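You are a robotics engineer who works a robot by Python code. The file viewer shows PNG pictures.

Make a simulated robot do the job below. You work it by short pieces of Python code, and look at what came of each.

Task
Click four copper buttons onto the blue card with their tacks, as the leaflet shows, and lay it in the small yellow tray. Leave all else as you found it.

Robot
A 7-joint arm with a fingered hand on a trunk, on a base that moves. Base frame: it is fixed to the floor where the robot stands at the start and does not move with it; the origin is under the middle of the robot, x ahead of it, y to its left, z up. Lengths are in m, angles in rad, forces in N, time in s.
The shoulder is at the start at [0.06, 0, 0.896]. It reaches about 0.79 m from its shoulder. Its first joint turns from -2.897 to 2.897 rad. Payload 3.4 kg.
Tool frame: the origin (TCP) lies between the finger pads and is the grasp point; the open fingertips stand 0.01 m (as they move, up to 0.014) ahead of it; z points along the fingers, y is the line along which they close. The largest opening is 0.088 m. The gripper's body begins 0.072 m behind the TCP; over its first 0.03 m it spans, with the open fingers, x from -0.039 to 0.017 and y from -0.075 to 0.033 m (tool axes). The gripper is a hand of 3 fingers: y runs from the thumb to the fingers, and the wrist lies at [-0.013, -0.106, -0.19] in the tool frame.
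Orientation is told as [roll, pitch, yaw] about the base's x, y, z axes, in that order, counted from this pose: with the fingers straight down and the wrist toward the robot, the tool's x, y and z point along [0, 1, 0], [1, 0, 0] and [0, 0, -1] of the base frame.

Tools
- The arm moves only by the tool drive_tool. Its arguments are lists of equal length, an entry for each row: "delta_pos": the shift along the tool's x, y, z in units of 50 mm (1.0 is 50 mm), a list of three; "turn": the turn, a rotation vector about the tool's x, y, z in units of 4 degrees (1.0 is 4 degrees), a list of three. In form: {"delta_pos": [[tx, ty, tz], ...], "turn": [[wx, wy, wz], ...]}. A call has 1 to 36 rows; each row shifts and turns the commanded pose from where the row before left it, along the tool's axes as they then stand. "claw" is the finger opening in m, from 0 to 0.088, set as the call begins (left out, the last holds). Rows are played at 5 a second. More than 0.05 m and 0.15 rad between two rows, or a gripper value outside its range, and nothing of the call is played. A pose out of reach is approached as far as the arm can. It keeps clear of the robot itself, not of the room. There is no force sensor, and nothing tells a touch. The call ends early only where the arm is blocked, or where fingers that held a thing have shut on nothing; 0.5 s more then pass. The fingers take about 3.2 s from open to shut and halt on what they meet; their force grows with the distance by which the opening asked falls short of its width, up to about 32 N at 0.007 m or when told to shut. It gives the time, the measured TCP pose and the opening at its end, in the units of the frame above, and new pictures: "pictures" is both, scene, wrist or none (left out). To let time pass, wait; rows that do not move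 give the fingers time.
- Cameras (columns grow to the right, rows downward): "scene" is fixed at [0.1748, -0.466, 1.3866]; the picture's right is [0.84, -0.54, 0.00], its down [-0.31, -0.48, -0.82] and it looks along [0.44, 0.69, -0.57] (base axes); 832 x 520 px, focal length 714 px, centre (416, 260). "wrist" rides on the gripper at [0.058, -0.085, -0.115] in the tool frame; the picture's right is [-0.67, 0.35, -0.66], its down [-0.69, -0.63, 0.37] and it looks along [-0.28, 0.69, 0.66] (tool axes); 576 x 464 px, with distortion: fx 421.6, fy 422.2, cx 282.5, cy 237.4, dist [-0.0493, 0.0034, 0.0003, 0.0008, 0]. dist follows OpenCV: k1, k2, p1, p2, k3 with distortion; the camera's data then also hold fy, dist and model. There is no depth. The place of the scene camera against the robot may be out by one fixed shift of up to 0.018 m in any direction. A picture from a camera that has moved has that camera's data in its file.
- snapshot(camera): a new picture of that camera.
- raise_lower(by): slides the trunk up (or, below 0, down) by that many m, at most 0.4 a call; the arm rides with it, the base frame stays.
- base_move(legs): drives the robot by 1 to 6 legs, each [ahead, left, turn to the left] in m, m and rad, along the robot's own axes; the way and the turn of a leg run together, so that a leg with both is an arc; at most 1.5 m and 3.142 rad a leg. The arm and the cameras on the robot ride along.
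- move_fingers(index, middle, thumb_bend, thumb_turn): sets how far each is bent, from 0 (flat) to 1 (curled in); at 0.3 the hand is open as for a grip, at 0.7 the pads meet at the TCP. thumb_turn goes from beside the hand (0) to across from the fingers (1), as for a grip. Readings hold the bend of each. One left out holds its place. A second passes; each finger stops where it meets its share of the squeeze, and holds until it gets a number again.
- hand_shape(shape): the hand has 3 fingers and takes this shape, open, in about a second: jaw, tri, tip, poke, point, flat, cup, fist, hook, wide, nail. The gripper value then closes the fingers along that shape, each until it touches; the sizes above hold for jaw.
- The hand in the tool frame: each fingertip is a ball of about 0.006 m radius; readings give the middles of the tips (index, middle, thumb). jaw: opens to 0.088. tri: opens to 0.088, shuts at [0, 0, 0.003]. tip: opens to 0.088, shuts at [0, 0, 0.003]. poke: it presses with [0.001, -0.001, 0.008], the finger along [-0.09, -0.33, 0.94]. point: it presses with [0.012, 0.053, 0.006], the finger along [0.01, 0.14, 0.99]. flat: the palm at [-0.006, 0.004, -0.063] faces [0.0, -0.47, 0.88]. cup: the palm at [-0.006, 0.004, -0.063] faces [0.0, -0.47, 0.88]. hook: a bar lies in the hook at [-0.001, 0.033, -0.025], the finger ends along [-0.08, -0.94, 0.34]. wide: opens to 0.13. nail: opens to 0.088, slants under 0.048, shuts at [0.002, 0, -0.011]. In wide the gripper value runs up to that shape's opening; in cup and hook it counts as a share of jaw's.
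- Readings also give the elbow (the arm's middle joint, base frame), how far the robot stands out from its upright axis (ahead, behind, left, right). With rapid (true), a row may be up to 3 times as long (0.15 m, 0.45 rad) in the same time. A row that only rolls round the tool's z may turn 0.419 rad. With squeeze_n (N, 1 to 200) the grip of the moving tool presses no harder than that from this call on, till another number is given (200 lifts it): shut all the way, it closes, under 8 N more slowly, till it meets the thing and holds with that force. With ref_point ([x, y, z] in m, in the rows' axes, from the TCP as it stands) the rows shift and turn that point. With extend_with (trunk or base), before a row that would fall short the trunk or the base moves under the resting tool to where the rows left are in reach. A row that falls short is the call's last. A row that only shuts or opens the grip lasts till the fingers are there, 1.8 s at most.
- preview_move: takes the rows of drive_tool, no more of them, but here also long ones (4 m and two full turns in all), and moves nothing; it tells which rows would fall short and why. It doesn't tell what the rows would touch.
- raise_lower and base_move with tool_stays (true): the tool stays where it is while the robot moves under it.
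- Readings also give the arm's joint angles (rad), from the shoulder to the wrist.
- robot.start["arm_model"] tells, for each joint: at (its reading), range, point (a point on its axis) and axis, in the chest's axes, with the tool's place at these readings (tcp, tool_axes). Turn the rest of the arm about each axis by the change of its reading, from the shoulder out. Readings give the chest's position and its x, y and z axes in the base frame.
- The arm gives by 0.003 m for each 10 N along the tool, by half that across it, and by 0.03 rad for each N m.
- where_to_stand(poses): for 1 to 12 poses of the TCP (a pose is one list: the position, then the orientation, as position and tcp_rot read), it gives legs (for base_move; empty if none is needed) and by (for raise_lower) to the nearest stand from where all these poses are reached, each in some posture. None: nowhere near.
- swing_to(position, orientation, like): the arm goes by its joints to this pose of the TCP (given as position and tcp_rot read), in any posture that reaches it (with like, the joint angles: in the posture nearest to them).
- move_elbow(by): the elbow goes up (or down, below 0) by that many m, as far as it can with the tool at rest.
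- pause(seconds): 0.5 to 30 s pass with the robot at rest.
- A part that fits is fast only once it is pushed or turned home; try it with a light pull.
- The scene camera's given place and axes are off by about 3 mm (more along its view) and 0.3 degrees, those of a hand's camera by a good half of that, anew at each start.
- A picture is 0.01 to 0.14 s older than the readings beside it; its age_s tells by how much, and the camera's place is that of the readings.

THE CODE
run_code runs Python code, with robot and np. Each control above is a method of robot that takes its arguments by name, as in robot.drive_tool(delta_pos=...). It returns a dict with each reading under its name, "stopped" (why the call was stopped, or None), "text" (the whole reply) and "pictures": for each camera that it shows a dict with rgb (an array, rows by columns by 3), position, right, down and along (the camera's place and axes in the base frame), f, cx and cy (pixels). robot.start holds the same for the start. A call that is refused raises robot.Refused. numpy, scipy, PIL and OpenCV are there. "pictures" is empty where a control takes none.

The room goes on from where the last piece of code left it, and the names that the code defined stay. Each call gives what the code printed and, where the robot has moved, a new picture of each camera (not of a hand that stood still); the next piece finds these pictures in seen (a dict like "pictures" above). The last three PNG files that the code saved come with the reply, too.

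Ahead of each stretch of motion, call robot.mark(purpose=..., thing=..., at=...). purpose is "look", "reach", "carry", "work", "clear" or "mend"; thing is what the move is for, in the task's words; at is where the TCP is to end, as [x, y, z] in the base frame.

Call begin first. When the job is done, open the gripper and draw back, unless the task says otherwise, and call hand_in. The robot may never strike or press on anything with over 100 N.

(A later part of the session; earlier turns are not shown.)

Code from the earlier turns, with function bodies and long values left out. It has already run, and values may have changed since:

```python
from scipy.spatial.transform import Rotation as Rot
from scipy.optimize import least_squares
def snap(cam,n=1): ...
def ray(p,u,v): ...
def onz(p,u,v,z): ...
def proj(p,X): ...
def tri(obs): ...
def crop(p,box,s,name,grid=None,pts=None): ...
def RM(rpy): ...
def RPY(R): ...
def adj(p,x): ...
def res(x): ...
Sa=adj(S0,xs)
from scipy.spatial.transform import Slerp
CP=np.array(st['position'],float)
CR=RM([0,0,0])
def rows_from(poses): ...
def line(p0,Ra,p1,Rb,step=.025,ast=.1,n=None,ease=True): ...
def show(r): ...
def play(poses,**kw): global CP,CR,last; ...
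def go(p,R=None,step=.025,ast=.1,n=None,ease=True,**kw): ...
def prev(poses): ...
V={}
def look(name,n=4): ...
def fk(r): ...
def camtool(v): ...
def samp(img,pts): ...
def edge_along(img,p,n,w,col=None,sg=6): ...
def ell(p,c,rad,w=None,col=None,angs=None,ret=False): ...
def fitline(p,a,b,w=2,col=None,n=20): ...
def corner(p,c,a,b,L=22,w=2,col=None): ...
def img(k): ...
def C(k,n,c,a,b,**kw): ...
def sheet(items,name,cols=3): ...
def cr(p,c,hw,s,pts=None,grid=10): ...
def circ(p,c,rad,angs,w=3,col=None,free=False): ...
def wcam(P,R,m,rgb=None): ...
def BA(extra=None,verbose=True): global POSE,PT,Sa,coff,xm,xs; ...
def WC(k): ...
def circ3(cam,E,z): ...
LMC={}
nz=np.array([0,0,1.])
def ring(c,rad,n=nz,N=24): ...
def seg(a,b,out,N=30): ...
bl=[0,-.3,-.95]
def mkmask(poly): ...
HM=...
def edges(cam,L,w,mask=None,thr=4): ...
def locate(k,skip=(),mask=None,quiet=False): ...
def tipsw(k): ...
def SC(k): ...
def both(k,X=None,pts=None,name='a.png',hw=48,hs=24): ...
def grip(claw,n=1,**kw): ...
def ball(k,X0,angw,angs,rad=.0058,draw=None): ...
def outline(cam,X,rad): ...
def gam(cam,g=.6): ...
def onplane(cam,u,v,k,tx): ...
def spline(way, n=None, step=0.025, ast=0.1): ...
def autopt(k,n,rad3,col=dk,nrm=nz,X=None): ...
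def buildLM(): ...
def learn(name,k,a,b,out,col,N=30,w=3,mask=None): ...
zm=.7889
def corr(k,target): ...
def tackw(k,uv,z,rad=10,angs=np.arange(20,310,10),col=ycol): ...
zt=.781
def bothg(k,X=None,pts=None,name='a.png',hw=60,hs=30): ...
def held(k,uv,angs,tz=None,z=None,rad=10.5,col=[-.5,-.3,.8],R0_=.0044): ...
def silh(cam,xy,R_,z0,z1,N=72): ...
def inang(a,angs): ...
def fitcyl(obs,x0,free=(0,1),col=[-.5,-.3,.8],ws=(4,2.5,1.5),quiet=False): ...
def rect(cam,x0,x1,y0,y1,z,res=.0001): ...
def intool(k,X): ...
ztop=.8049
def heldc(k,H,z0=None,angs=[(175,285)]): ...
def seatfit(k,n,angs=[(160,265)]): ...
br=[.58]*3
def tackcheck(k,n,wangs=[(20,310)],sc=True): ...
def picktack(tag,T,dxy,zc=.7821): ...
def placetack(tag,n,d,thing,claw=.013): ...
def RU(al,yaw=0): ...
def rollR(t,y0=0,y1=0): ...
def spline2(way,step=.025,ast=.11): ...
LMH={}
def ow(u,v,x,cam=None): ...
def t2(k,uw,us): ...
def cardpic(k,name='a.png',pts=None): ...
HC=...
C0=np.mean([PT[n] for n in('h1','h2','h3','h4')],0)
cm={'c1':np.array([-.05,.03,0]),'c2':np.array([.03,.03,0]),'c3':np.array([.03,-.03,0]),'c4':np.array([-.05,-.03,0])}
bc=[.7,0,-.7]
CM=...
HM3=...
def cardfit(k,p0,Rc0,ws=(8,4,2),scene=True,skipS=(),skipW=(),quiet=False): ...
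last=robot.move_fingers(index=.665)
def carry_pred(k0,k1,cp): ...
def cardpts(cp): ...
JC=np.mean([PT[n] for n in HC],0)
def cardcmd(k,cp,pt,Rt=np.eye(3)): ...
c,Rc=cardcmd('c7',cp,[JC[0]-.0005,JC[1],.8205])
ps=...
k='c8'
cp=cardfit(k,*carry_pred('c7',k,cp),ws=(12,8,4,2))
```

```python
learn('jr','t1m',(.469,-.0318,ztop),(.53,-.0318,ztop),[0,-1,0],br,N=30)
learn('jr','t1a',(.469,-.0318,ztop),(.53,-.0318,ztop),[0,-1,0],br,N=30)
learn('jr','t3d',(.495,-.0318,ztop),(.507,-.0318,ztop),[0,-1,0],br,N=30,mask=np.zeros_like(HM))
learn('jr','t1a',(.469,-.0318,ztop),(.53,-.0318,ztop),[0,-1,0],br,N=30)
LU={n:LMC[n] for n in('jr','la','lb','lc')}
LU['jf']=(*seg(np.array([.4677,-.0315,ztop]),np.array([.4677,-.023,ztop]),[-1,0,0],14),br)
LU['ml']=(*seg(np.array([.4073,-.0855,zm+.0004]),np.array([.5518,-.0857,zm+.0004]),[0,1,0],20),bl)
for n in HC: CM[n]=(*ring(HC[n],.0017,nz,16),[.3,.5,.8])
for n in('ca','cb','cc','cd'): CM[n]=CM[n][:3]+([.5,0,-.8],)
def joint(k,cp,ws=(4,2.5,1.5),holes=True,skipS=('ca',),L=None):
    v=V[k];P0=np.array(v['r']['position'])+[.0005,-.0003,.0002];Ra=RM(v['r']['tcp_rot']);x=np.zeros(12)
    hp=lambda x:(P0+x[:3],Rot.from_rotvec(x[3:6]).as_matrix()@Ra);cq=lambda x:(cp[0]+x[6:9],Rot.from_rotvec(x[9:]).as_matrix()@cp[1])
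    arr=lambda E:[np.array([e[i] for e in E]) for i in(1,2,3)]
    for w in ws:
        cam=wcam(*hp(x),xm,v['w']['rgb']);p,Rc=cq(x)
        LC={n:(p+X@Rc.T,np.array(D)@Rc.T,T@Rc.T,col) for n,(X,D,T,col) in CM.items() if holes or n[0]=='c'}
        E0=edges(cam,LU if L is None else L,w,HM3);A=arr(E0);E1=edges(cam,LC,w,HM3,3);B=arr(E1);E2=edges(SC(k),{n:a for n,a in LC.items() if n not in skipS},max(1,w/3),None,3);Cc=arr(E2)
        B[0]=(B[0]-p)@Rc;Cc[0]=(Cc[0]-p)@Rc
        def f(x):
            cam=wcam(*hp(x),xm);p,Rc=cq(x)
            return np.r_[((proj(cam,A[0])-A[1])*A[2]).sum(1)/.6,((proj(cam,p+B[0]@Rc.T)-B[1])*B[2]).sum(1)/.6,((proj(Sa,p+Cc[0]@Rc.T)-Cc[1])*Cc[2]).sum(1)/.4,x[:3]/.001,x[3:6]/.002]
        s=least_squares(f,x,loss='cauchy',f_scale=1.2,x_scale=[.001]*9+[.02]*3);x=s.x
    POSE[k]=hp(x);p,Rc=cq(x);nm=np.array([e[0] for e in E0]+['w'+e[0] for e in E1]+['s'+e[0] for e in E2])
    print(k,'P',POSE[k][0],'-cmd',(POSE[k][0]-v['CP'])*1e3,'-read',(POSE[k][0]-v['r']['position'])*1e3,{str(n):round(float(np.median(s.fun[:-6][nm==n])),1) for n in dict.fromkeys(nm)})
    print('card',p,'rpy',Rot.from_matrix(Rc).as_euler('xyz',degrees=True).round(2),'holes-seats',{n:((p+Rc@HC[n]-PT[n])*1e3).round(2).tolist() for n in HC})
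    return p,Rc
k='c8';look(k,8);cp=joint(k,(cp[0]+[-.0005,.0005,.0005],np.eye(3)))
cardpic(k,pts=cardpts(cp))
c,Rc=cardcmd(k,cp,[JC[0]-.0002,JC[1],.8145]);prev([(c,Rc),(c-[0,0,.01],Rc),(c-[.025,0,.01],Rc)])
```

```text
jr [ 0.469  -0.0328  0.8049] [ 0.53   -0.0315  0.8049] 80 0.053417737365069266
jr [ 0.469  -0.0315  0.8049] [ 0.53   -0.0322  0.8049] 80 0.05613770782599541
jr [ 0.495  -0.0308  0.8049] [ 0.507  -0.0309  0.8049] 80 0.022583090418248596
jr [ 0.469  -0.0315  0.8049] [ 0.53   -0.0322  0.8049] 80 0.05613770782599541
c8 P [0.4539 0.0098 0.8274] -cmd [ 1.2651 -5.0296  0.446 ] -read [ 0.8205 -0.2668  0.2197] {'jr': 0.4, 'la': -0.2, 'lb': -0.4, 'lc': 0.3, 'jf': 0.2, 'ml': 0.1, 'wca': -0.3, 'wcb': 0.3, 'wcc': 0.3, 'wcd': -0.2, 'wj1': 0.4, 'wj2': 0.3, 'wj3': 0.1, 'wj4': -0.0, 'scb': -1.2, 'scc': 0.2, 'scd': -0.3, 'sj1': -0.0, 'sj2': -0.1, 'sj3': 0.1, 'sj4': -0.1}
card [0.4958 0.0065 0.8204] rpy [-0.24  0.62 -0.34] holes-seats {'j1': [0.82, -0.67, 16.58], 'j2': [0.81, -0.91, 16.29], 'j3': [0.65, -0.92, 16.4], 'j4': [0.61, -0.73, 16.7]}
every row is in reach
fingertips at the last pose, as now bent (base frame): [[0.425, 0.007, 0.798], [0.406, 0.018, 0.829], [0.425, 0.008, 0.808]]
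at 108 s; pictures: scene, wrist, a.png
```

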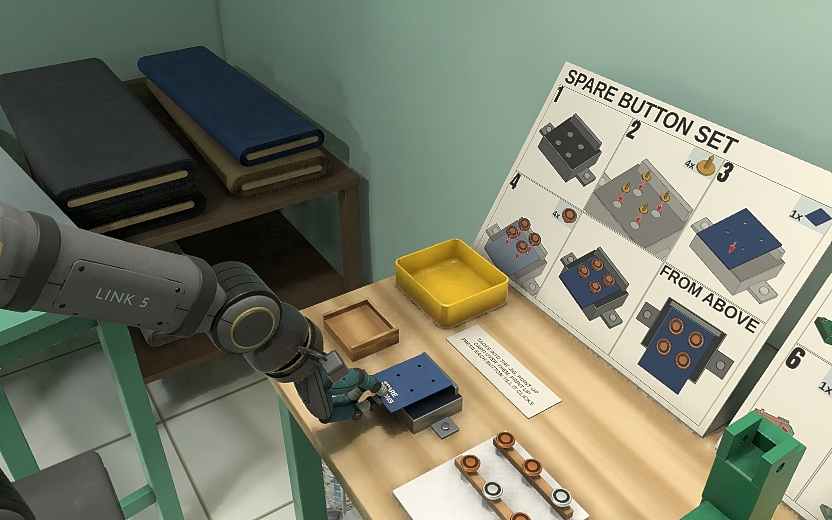

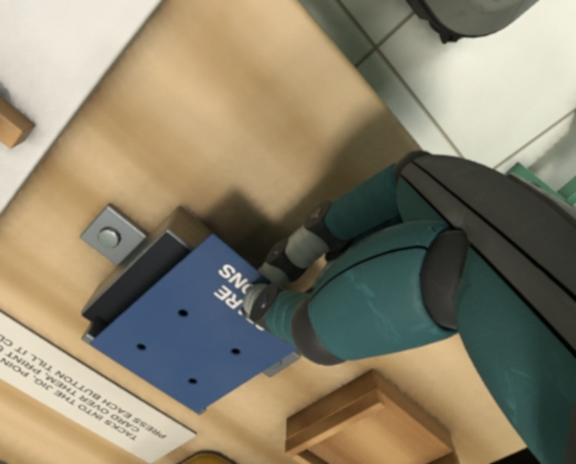

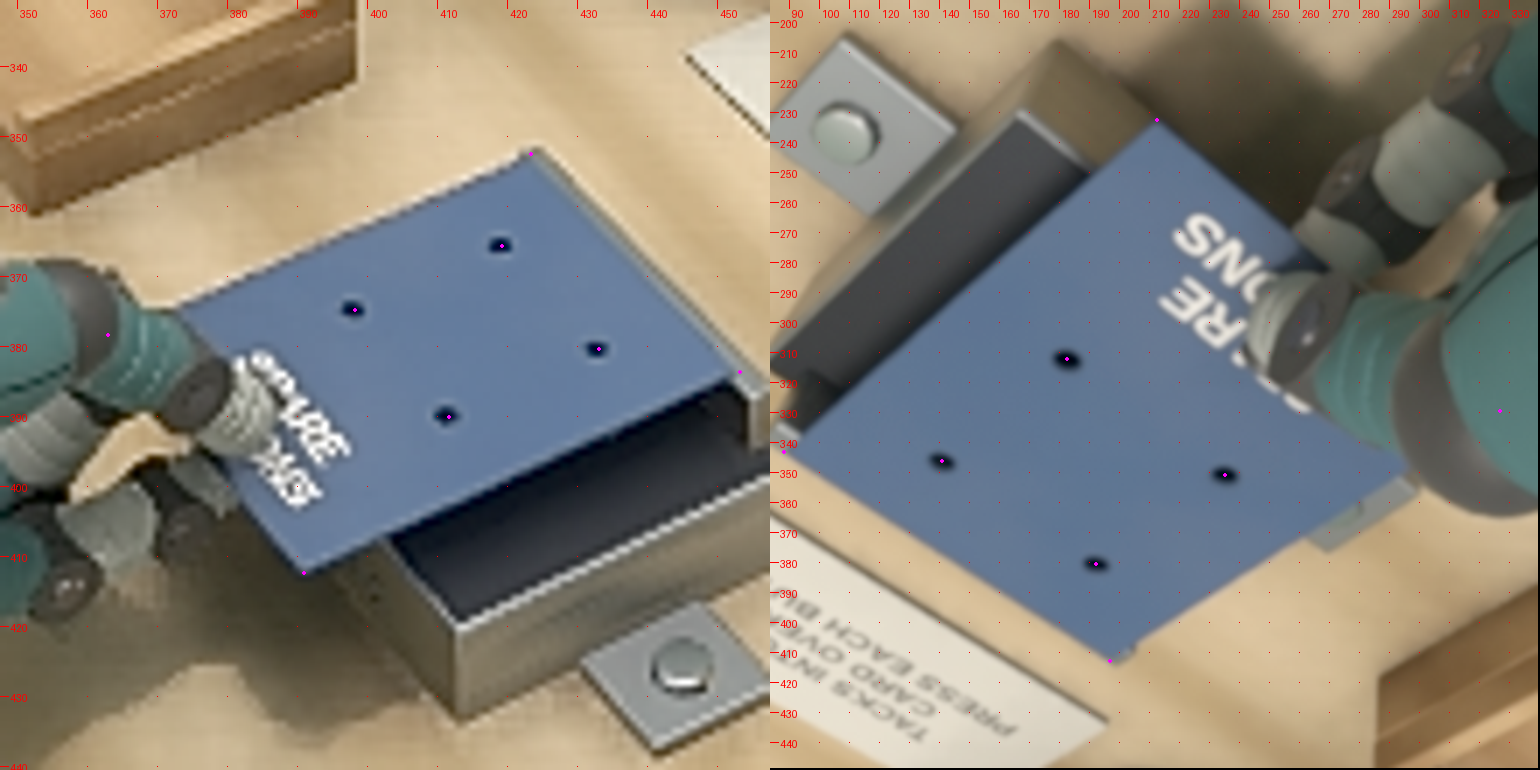

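```python
c,Rc=cardcmd('c8',cp,[JC[0]-.0001,JC[1]-.0001,.8143])
r=play([(np.r_[c[:2],CP[2]-.0015],Rc),(np.r_[c[:2],c[2]+.0015],Rc),(c,Rc)])
k='c9';look(k,8);cp=joint(k,(np.r_[JC[:2],.8143],np.eye(3)),ws=(5,3,2,1.5))
cardpic(k,pts=cardpts(cp))
```

```text
t 109.4 pos [0.4511, 0.0117, 0.8197] rot [-0.243, 1.208, 2.897] open 0.0 stop None 
  cmd [0.4517 0.0153 0.8204] [-0.2522  1.2077  2.8861] tips [[0.0043, 0.0104, 0.0029], [-0.0085, -0.0106, -0.0252], [0.0043, 0.0021, 0.0005]] bend [0.65, 0.86, 0.75, 1.0] 
  q [-0.401, -0.182, -0.339, 2.435, -0.082, 0.304, -2.978]
c9 P [0.4521 0.0107 0.821 ] -cmd [ 0.3351 -4.6427  0.6226] -read [ 0.9771 -1.0461  1.3354] {'jr': 0.3, 'la': -0.3, 'lb': -0.3, 'lc': 0.2, 'jf': -0.2, 'ml': 0.1, 'wca': 0.0, 'wcb': -0.2, 'wcc': 0.5, 'wcd': -0.0, 'wj1': 0.5, 'wj2': 0.4, 'wj3': 0.5, 'wj4': 0.1, 'scb': 0.2, 'scc': -0.3, 'scd': -0.4, 'sj1': -0.1, 'sj2': -0.1, 'sj3': -0.0, 'sj4': -0.3}
card [0.4937 0.0074 0.8151] rpy [-0.61 -0.22  0.05] holes-seats {'j1': [-1.37, 0.2, 10.96], 'j2': [-1.38, 0.15, 11.07], 'j3': [-1.35, 0.15, 11.37], 'j4': [-1.39, 0.15, 11.25]}
at 109 s; pictures: scene, wrist, a.png
```

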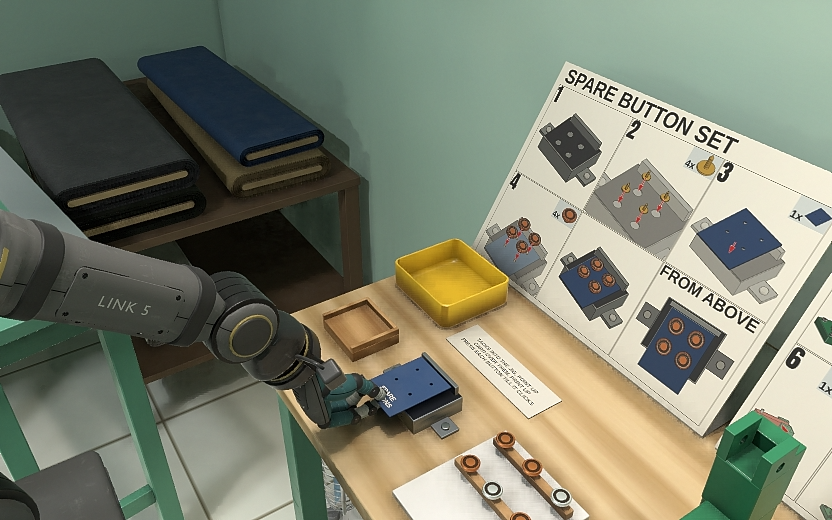

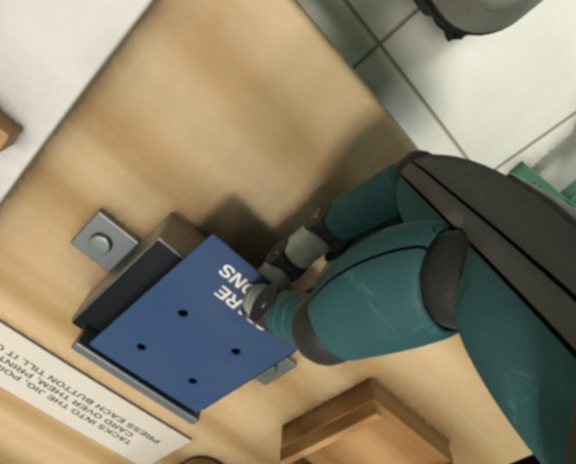

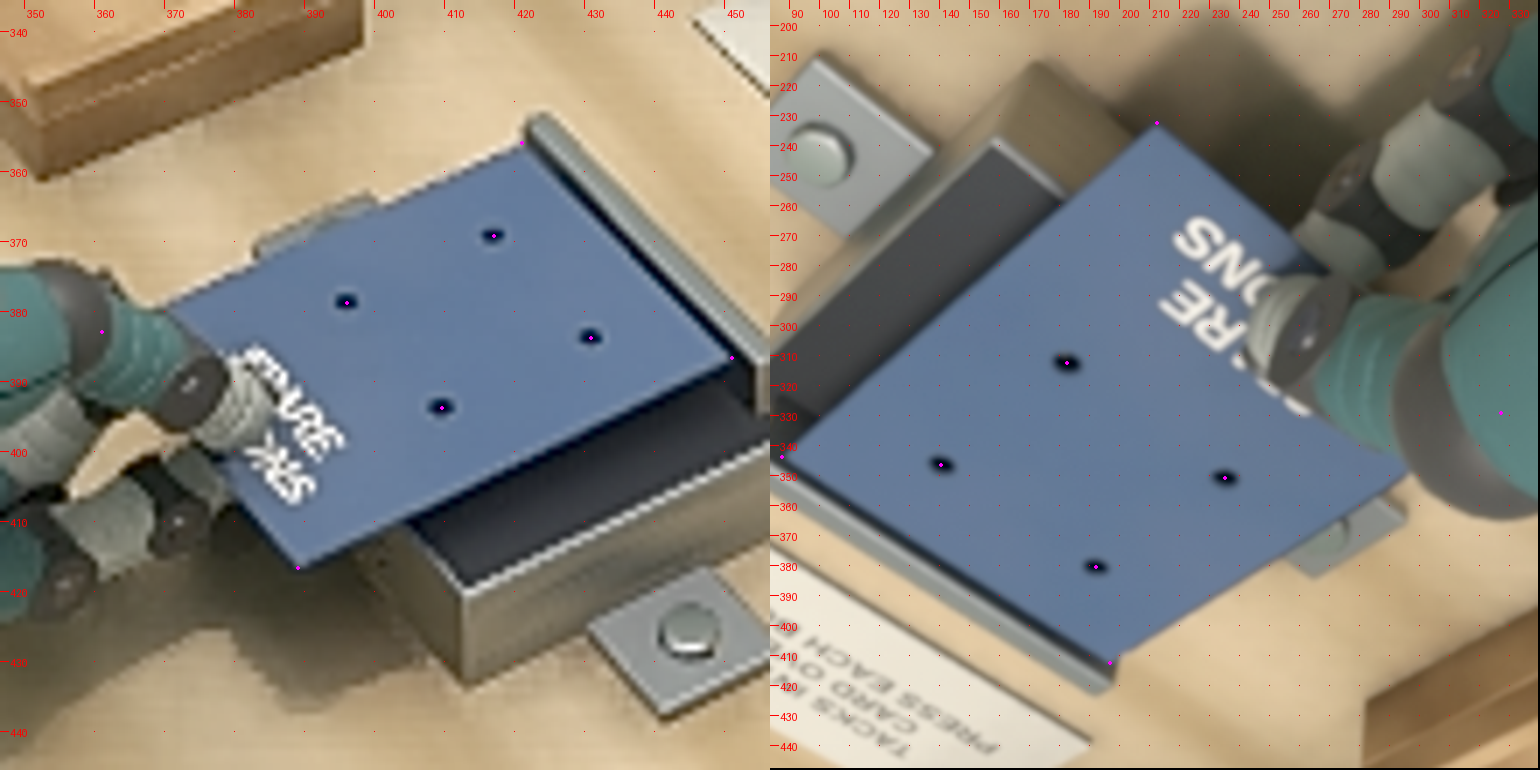

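```python
def cstep(k,d,n=2):
    global cp
    r=go(CP+np.array(d),n=n);look(k,8);cp=joint(k,(cp[0]+np.array(d),cp[1]),ws=(4,3,2,1.5),holes=cp[0][2]+d[2]>.813)
    cardpic(k)
    sheet([cr(gam(c,.7),proj(c,cp[0]+cp[1]@HC[n]),hw,160/hw,pts=proj(c,[PT[n]+[0,0,.0085]]*2),grid=None) for c,hw in((WC(k),16),(SC(k),8)) for n in HC],'b.png',4)
cstep('c10',[.0013,-.0002,-.0014])
```

```text
t 109.9 pos [0.4513, 0.0117, 0.8202] rot [-0.241, 1.208, 2.899] open 0.0 stop None 
  cmd [0.453  0.0151 0.819 ] [-0.2522  1.2077  2.8861] tips [[0.0043, 0.0104, 0.0029], [-0.0085, -0.0106, -0.0252], [0.0043, 0.0021, 0.0005]] bend [0.65, 0.86, 0.75, 1.0] 
  q [-0.403, -0.176, -0.342, 2.435, -0.077, 0.298, -2.985]
c10 P [0.4527 0.0105 0.8196] -cmd [-0.3159 -4.5525  0.6011] -read [ 1.4261 -1.1558 -0.5861] {'jr': 0.1, 'la': -0.3, 'lb': -0.3, 'lc': 0.3, 'jf': -0.3, 'ml': 0.0, 'wca': 0.0, 'wcb': -0.1, 'wcc': 0.0, 'wcd': 0.1, 'wj1': 0.5, 'wj2': 0.3, 'wj3': 0.3, 'wj4': 0.1, 'scb': 0.1, 'scc': 0.4, 'scd': -0.4, 'sj1': -0.1, 'sj2': -0.1, 'sj3': -0.1, 'sj4': 0.0}
card [0.4942 0.0073 0.8139] rpy [-0.52 -0.16  0.18] holes-seats {'j1': [-0.9, 0.08, 9.77], 'j2': [-0.9, 0.09, 9.86], 'j3': [-0.81, 0.09, 10.11], 'j4': [-0.85, 0.03, 10.03]}
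at 110 s; pictures: scene, wrist, a.png, b.png
```

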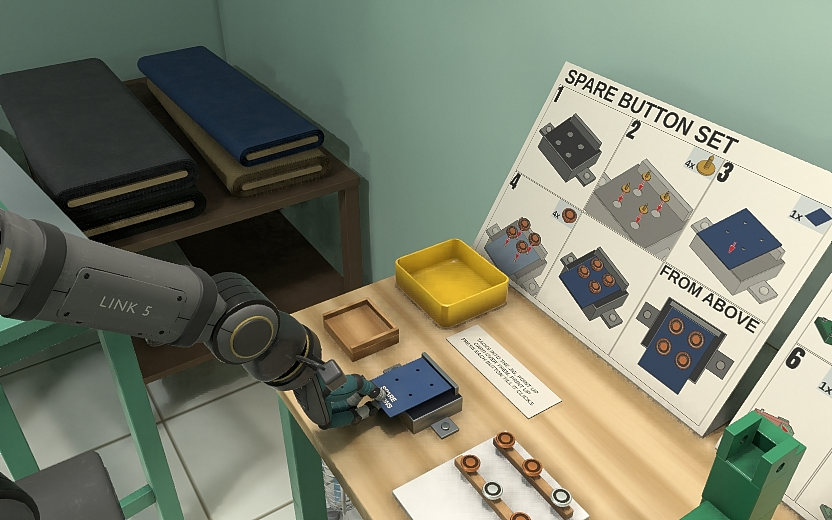

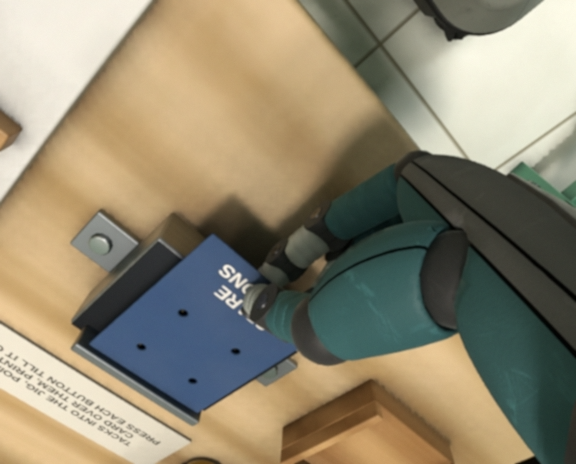

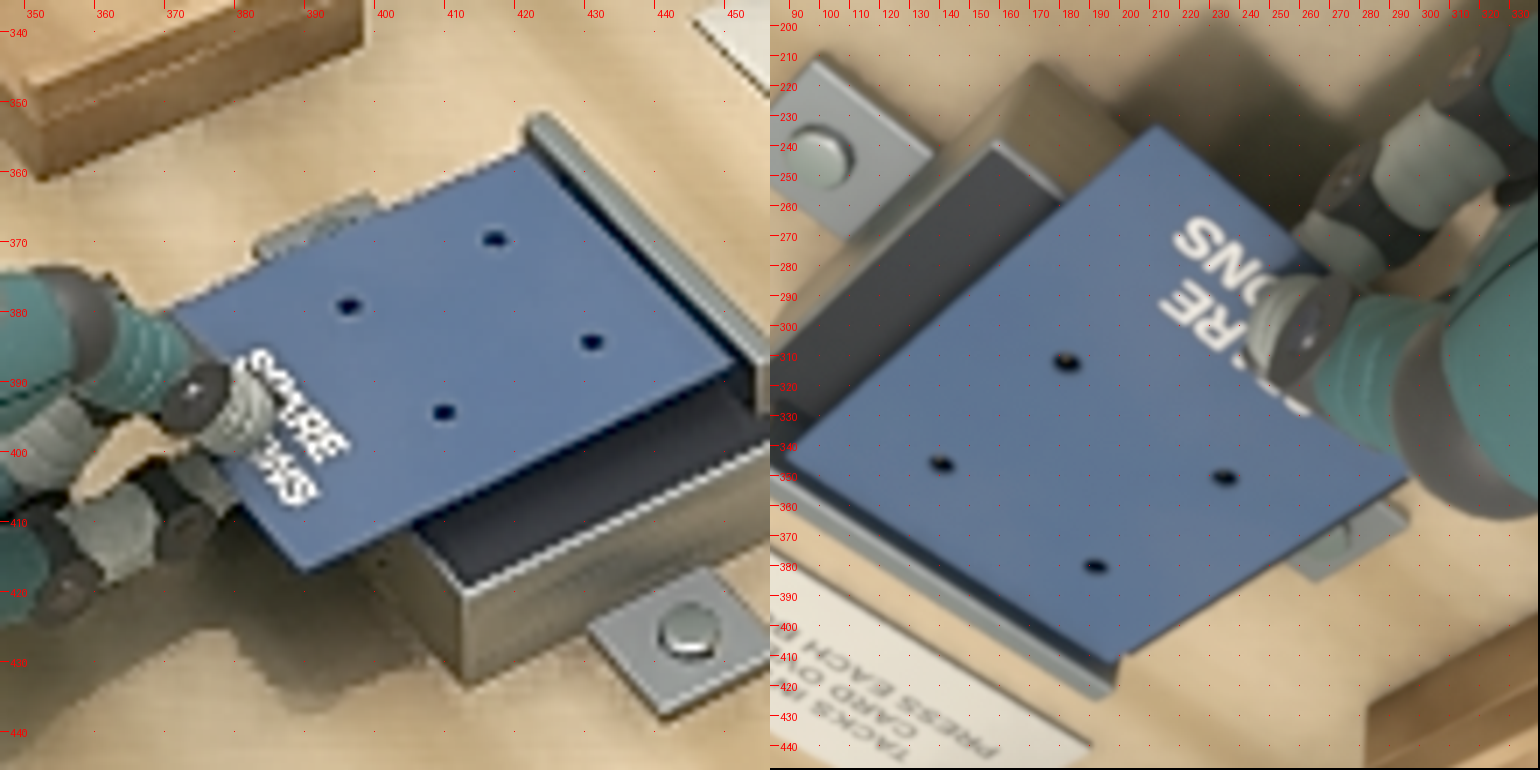

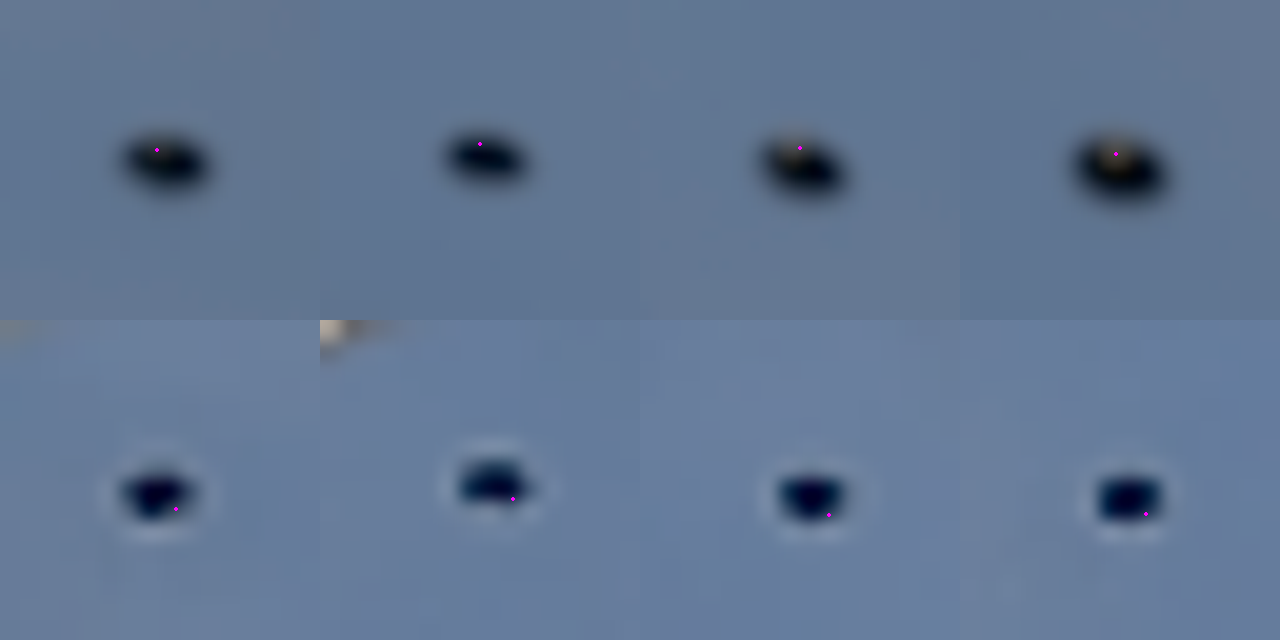

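```python
def cstep(k,ds):
    global cp
    r=play([(CP+np.array(d),CR) for d in ds]);d=np.array(ds[-1]);look(k,8);cp=joint(k,(cp[0]+d,cp[1]),ws=(5,3,2,1.5),holes=False)
    cardpic(k)
    sheet([cr(gam(c,.7),proj(c,cp[0]+cp[1]@HC[n]),hw,160/hw,pts=proj(c,[PT[n]+[0,0,.0085]]*2),grid=None) for c,hw in((WC(k),20),(SC(k),8)) for n in HC],'b.png',4)
cstep('c11',[[.0007,-.0001,-.0004],[.0008,-.0001,-.0015],[.0008,-.0001,-.0028]])
```

```text
t 110.9 pos [0.4535, 0.0105, 0.8168] rot [-0.241, 1.208, 2.899] open 0.0 stop None 
  cmd [0.4538 0.015  0.8162] [-0.2522  1.2077  2.8861] tips [[0.0043, 0.0104, 0.0029], [-0.0085, -0.0106, -0.0252], [0.0043, 0.0021, 0.0005]] bend [0.65, 0.86, 0.75, 1.0] 
  q [-0.511, -0.166, -0.449, 2.431, -0.122, 0.288, -2.944]
c11 P [0.4547 0.0105 0.8163] -cmd [ 0.9021 -4.5174  0.0462] -read [ 1.2441 -0.0208 -0.5411] {'jr': 0.0, 'la': -0.3, 'lb': -0.3, 'lc': 0.6, 'jf': -0.2, 'ml': 0.0, 'wca': 0.1, 'wcb': -0.1, 'wcc': -0.1, 'wcd': 0.0, 'scb': 0.3, 'scc': 0.1, 'scd': -0.2}
card [0.4955 0.0073 0.8117] rpy [-0.53 -1.73  0.07] holes-seats {'j1': [0.47, 0.06, 7.24], 'j2': [0.46, 0.01, 8.09], 'j3': [0.48, 0.01, 8.35], 'j4': [0.46, 0.01, 7.5]}
at 111 s; pictures: scene, wrist, a.png, b.png
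```

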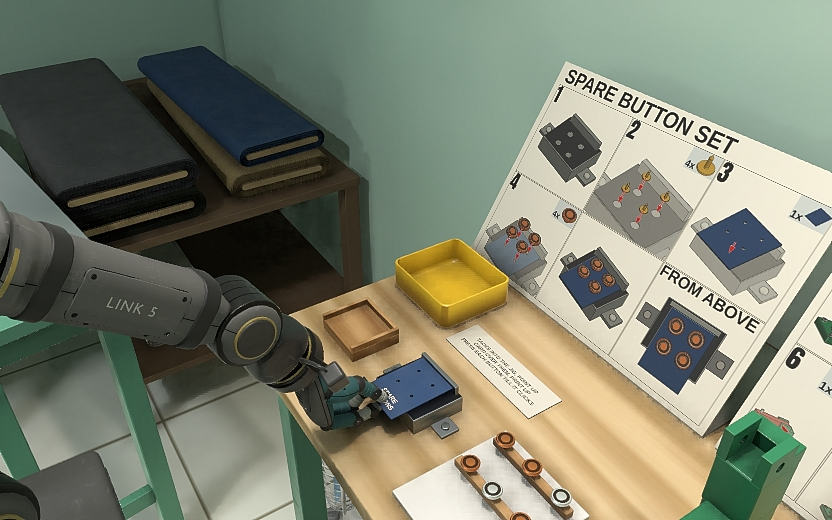

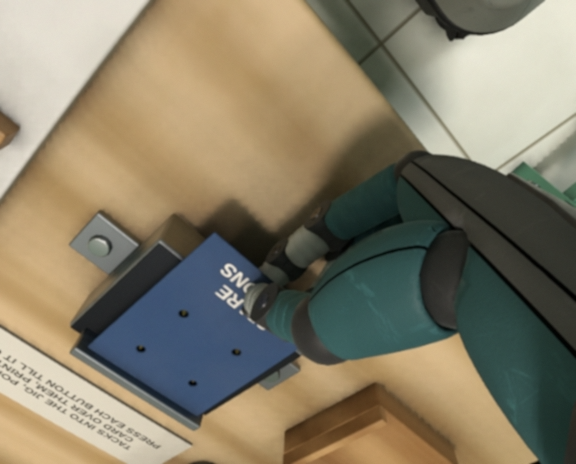

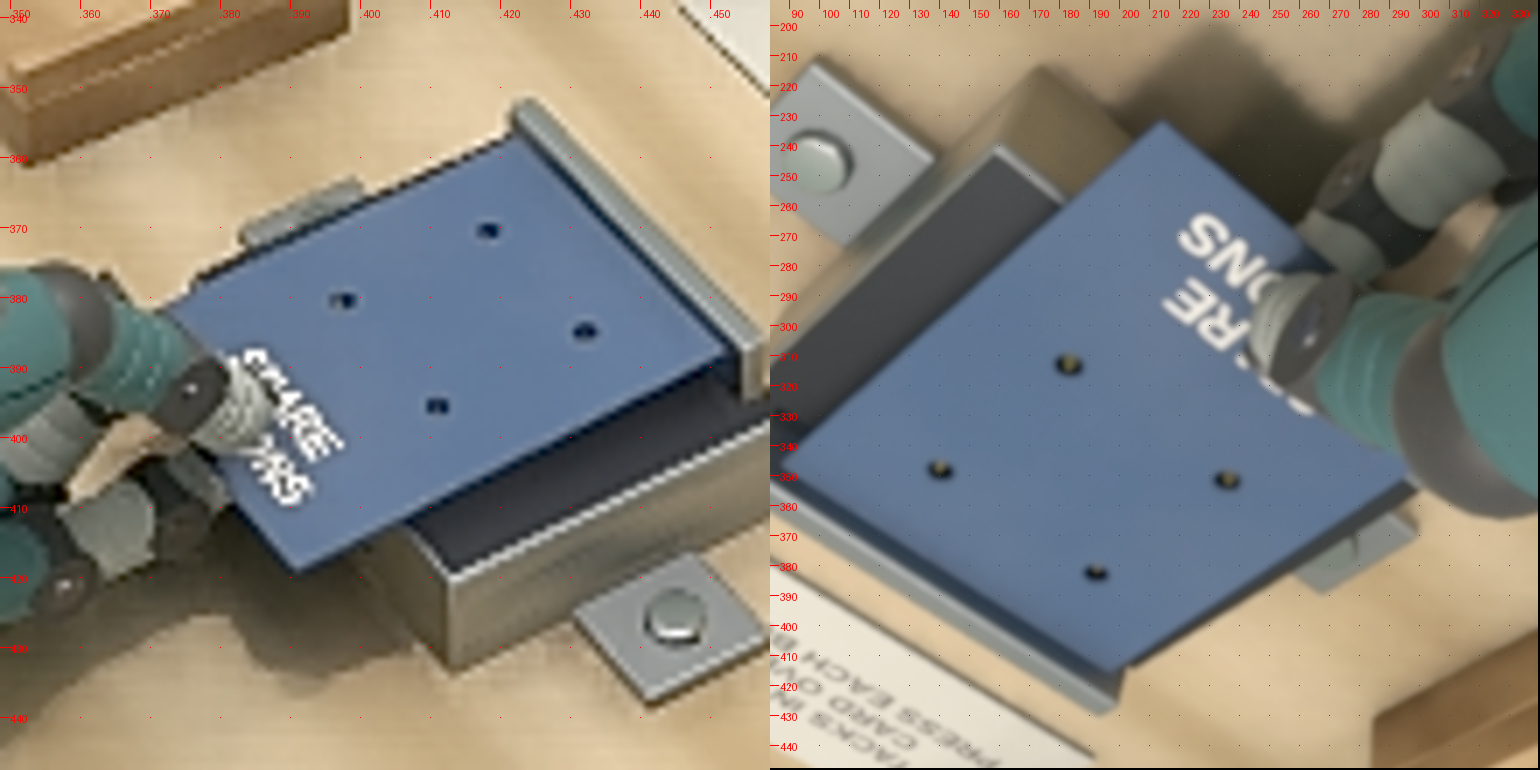

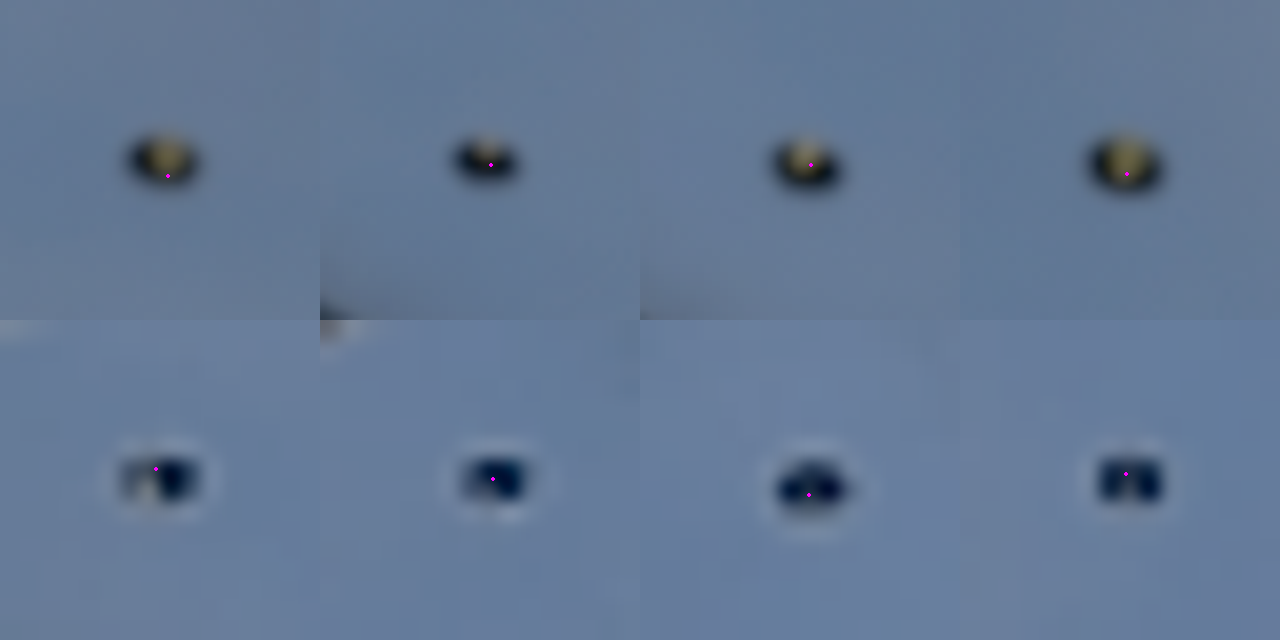

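```python
cstep('c12',[[-.0005,0,-.0003],[-.0006,0,-.0012],[-.0006,0,-.0022],[-.0006,0,-.003]])
```

```text
t 112.1 pos [0.4531, 0.0111, 0.8129] rot [-0.241, 1.208, 2.899] open 0.0 stop None 
  cmd [0.4532 0.015  0.8132] [-0.2522  1.2077  2.8861] tips [[0.0043, 0.0104, 0.0029], [-0.0085, -0.0106, -0.0252], [0.0043, 0.0021, 0.0005]] bend [0.65, 0.86, 0.75, 1.0] 
  q [-0.621, -0.169, -0.552, 2.436, -0.192, 0.278, -2.882]
c12 P [0.4543 0.0107 0.8137] -cmd [ 1.0572 -4.3343  0.4759] -read [ 1.1992 -0.4377  0.7887] {'jr': 0.2, 'la': -0.2, 'lb': -0.3, 'lc': 0.5, 'jf': -0.2, 'ml': 0.1, 'wca': 0.1, 'wcb': -0.1, 'wcc': 0.1, 'wcd': 0.1, 'scb': 0.2, 'scc': -0.3, 'scd': -0.3}
card [0.4956 0.0075 0.8078] rpy [-0.67 -0.27  0.  ] holes-seats {'j1': [0.54, 0.27, 3.64], 'j2': [0.54, 0.19, 3.78], 'j3': [0.54, 0.19, 4.1], 'j4': [0.5, 0.21, 3.96]}
at 112 s; pictures: scene, wrist, a.png, b.png
```

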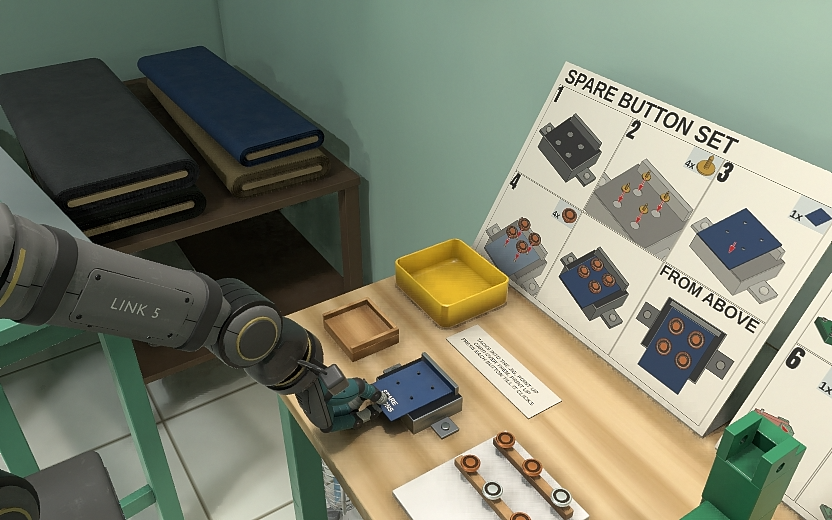

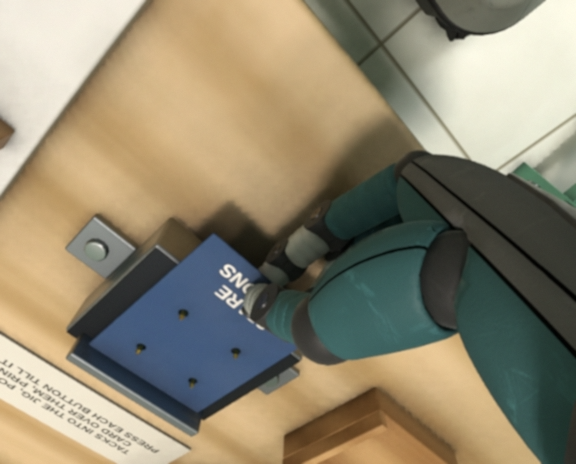

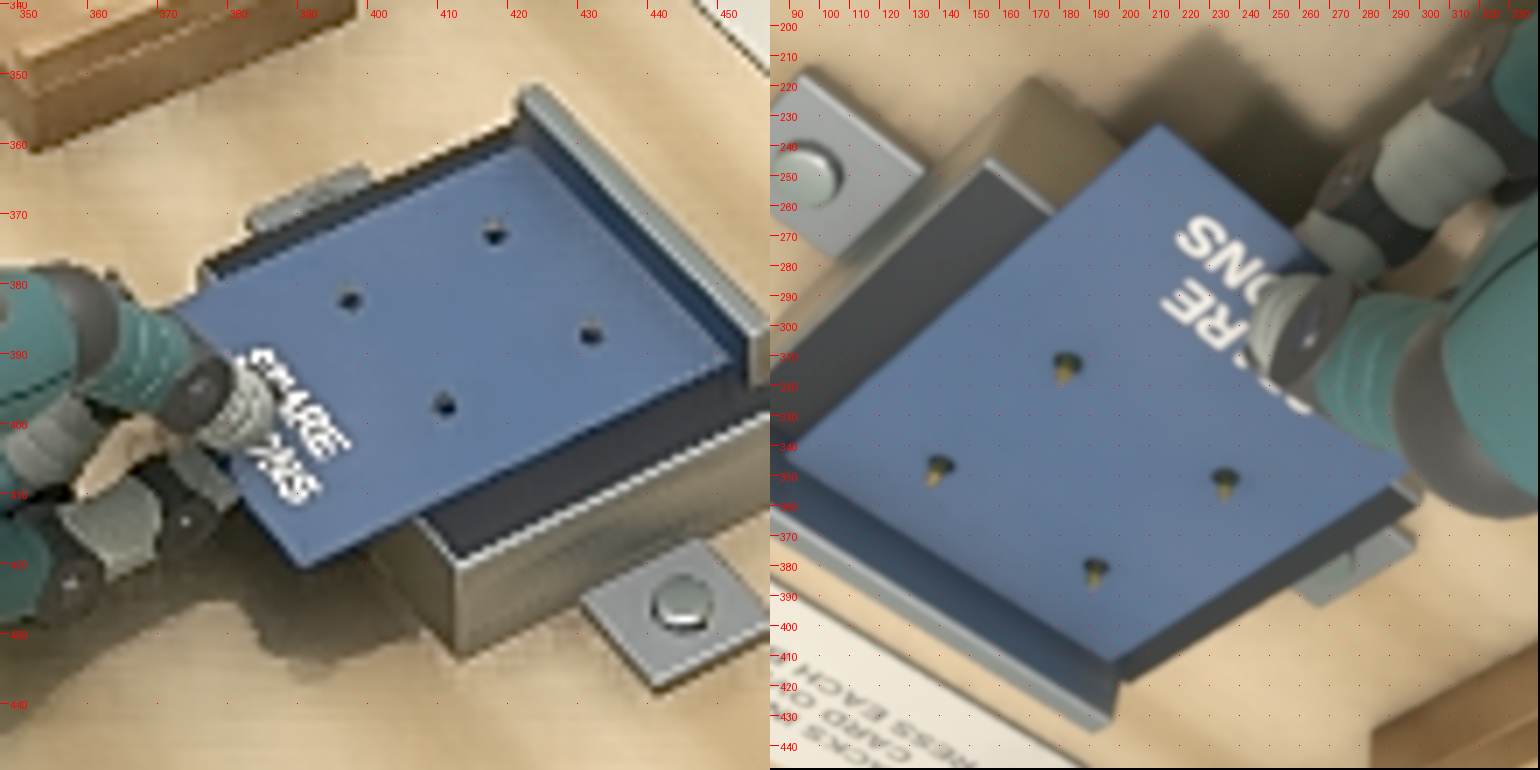

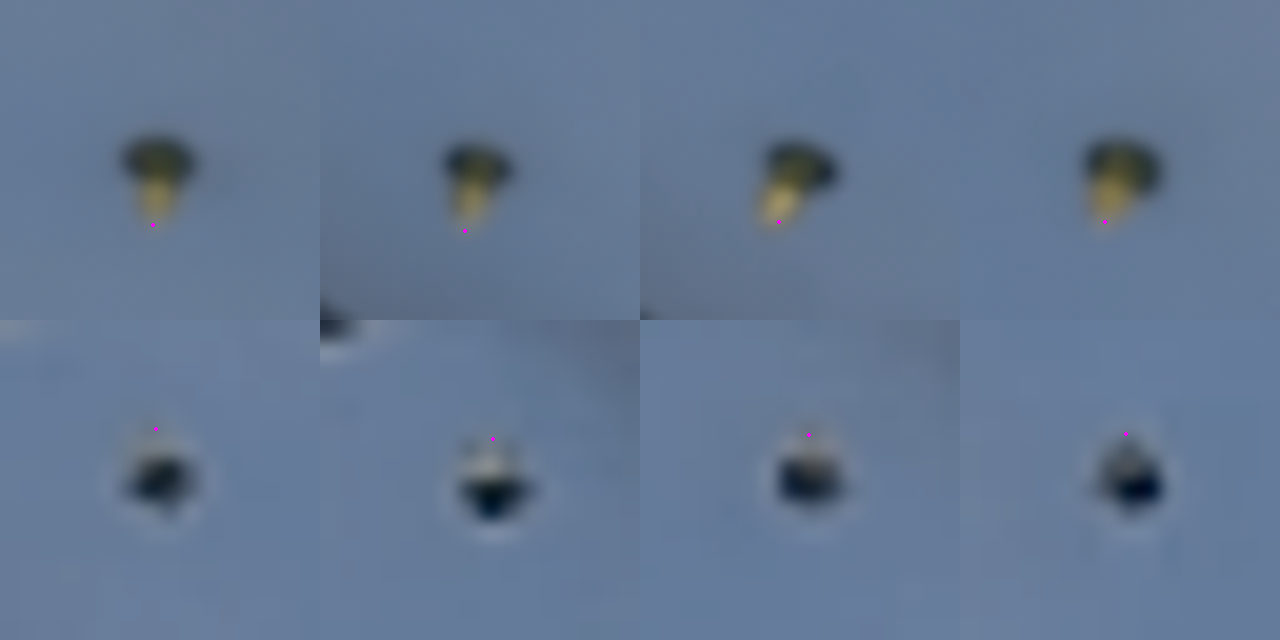

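```python
cstep('c13',[[-.0004,-.0001,-.001],[-.0005,-.0001,-.002]])
if cp[0][2]<.8066:
    robot.mark(purpose='clear',thing='blue card',at=(POSE['c13'][0]+[-.025,0,0]).tolist())
    last=robot.move_fingers(index=.6,thumb_bend=.67);show(last)
    k='c14';look(k,8);cp=joint(k,(np.r_[JC[:2],.8055],np.eye(3)),ws=(5,3,2,1.5),holes=False);print(tipsw(k))
    cardpic(k)
    sheet([cr(gam(c,.7),proj(c,cp[0]+cp[1]@HC[n]),hw,160/hw,pts=proj(c,[PT[n]+[0,0,.0085]]*2),grid=None) for c,hw in((WC(k),20),(SC(k),8)) for n in HC],'b.png',4)
```

```text
t 112.8 pos [0.4523, 0.0107, 0.811] rot [-0.241, 1.208, 2.899] open 0.0 stop None 
  cmd [0.4527 0.0149 0.8112] [-0.2522  1.2077  2.8861] tips [[0.0043, 0.0104, 0.0029], [-0.0085, -0.0106, -0.0252], [0.0043, 0.0021, 0.0005]] bend [0.65, 0.86, 0.75, 1.0] 
  q [-0.621, -0.168, -0.555, 2.443, -0.19, 0.271, -2.883]
c13 P [0.4533 0.0103 0.8116] -cmd [ 0.5196 -4.5487  0.3697] -read [ 0.9616 -0.352   0.5825] {'jr': 0.2, 'la': -0.2, 'lb': -0.2, 'lc': 0.6, 'jf': -0.2, 'ml': 0.1, 'wca': 0.2, 'wcb': -0.1, 'wcc': 0.1, 'wcd': 0.1, 'scb': 0.3, 'scc': -0.2, 'scd': -0.1}
card [0.4946 0.0076 0.8065] rpy [-0.39 -1.27  0.61] holes-seats {'j1': [-0.63, 0.25, 2.14], 'j2': [-0.64, 0.47, 2.77], 'j3': [-0.34, 0.47, 2.96], 'j4': [-0.37, 0.19, 2.34]}
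t 113.7 pos [0.4522, 0.0107, 0.8109] rot [-0.241, 1.208, 2.899] open 0.0132 stop None 
  cmd [0.4527 0.0149 0.8112] [-0.2522  1.2077  2.8861] tips [[0.0048, 0.0169, 0.0027], [-0.0085, -0.0106, -0.0252], [0.0017, -0.0117, 0.003]] bend [0.6, 0.86, 0.67, 1.0] 
  q [-0.621, -0.168, -0.555, 2.443, -0.19, 0.269, -2.883]
c14 P [0.4533 0.0104 0.8116] -cmd [ 0.535  -4.5452  0.3384] -read [ 1.077  -0.3486  0.6512] {'jr': 0.1, 'la': -0.2, 'lb': -0.2, 'lc': 0.6, 'jf': -0.2, 'ml': 0.1, 'wca': 0.1, 'wcb': -0.1, 'wcc': 0.3, 'wcd': 0.1, 'scb': 0.3, 'scc': -0.2, 'scd': -0.2}
card [0.4945 0.0079 0.8058] rpy [0.05 0.05 0.51] holes-seats {'j1': [-0.63, 0.54, 1.92], 'j2': [-0.63, 0.71, 1.9], 'j3': [-0.38, 0.71, 1.87], 'j4': [-0.42, 0.48, 1.9]}
[[0.4498 0.0071 0.7944]
 [0.4335 0.0176 0.8309]
 [0.4601 0.0077 0.8213]]
at 114 s; pictures: scene, wrist, a.png, b.png
```

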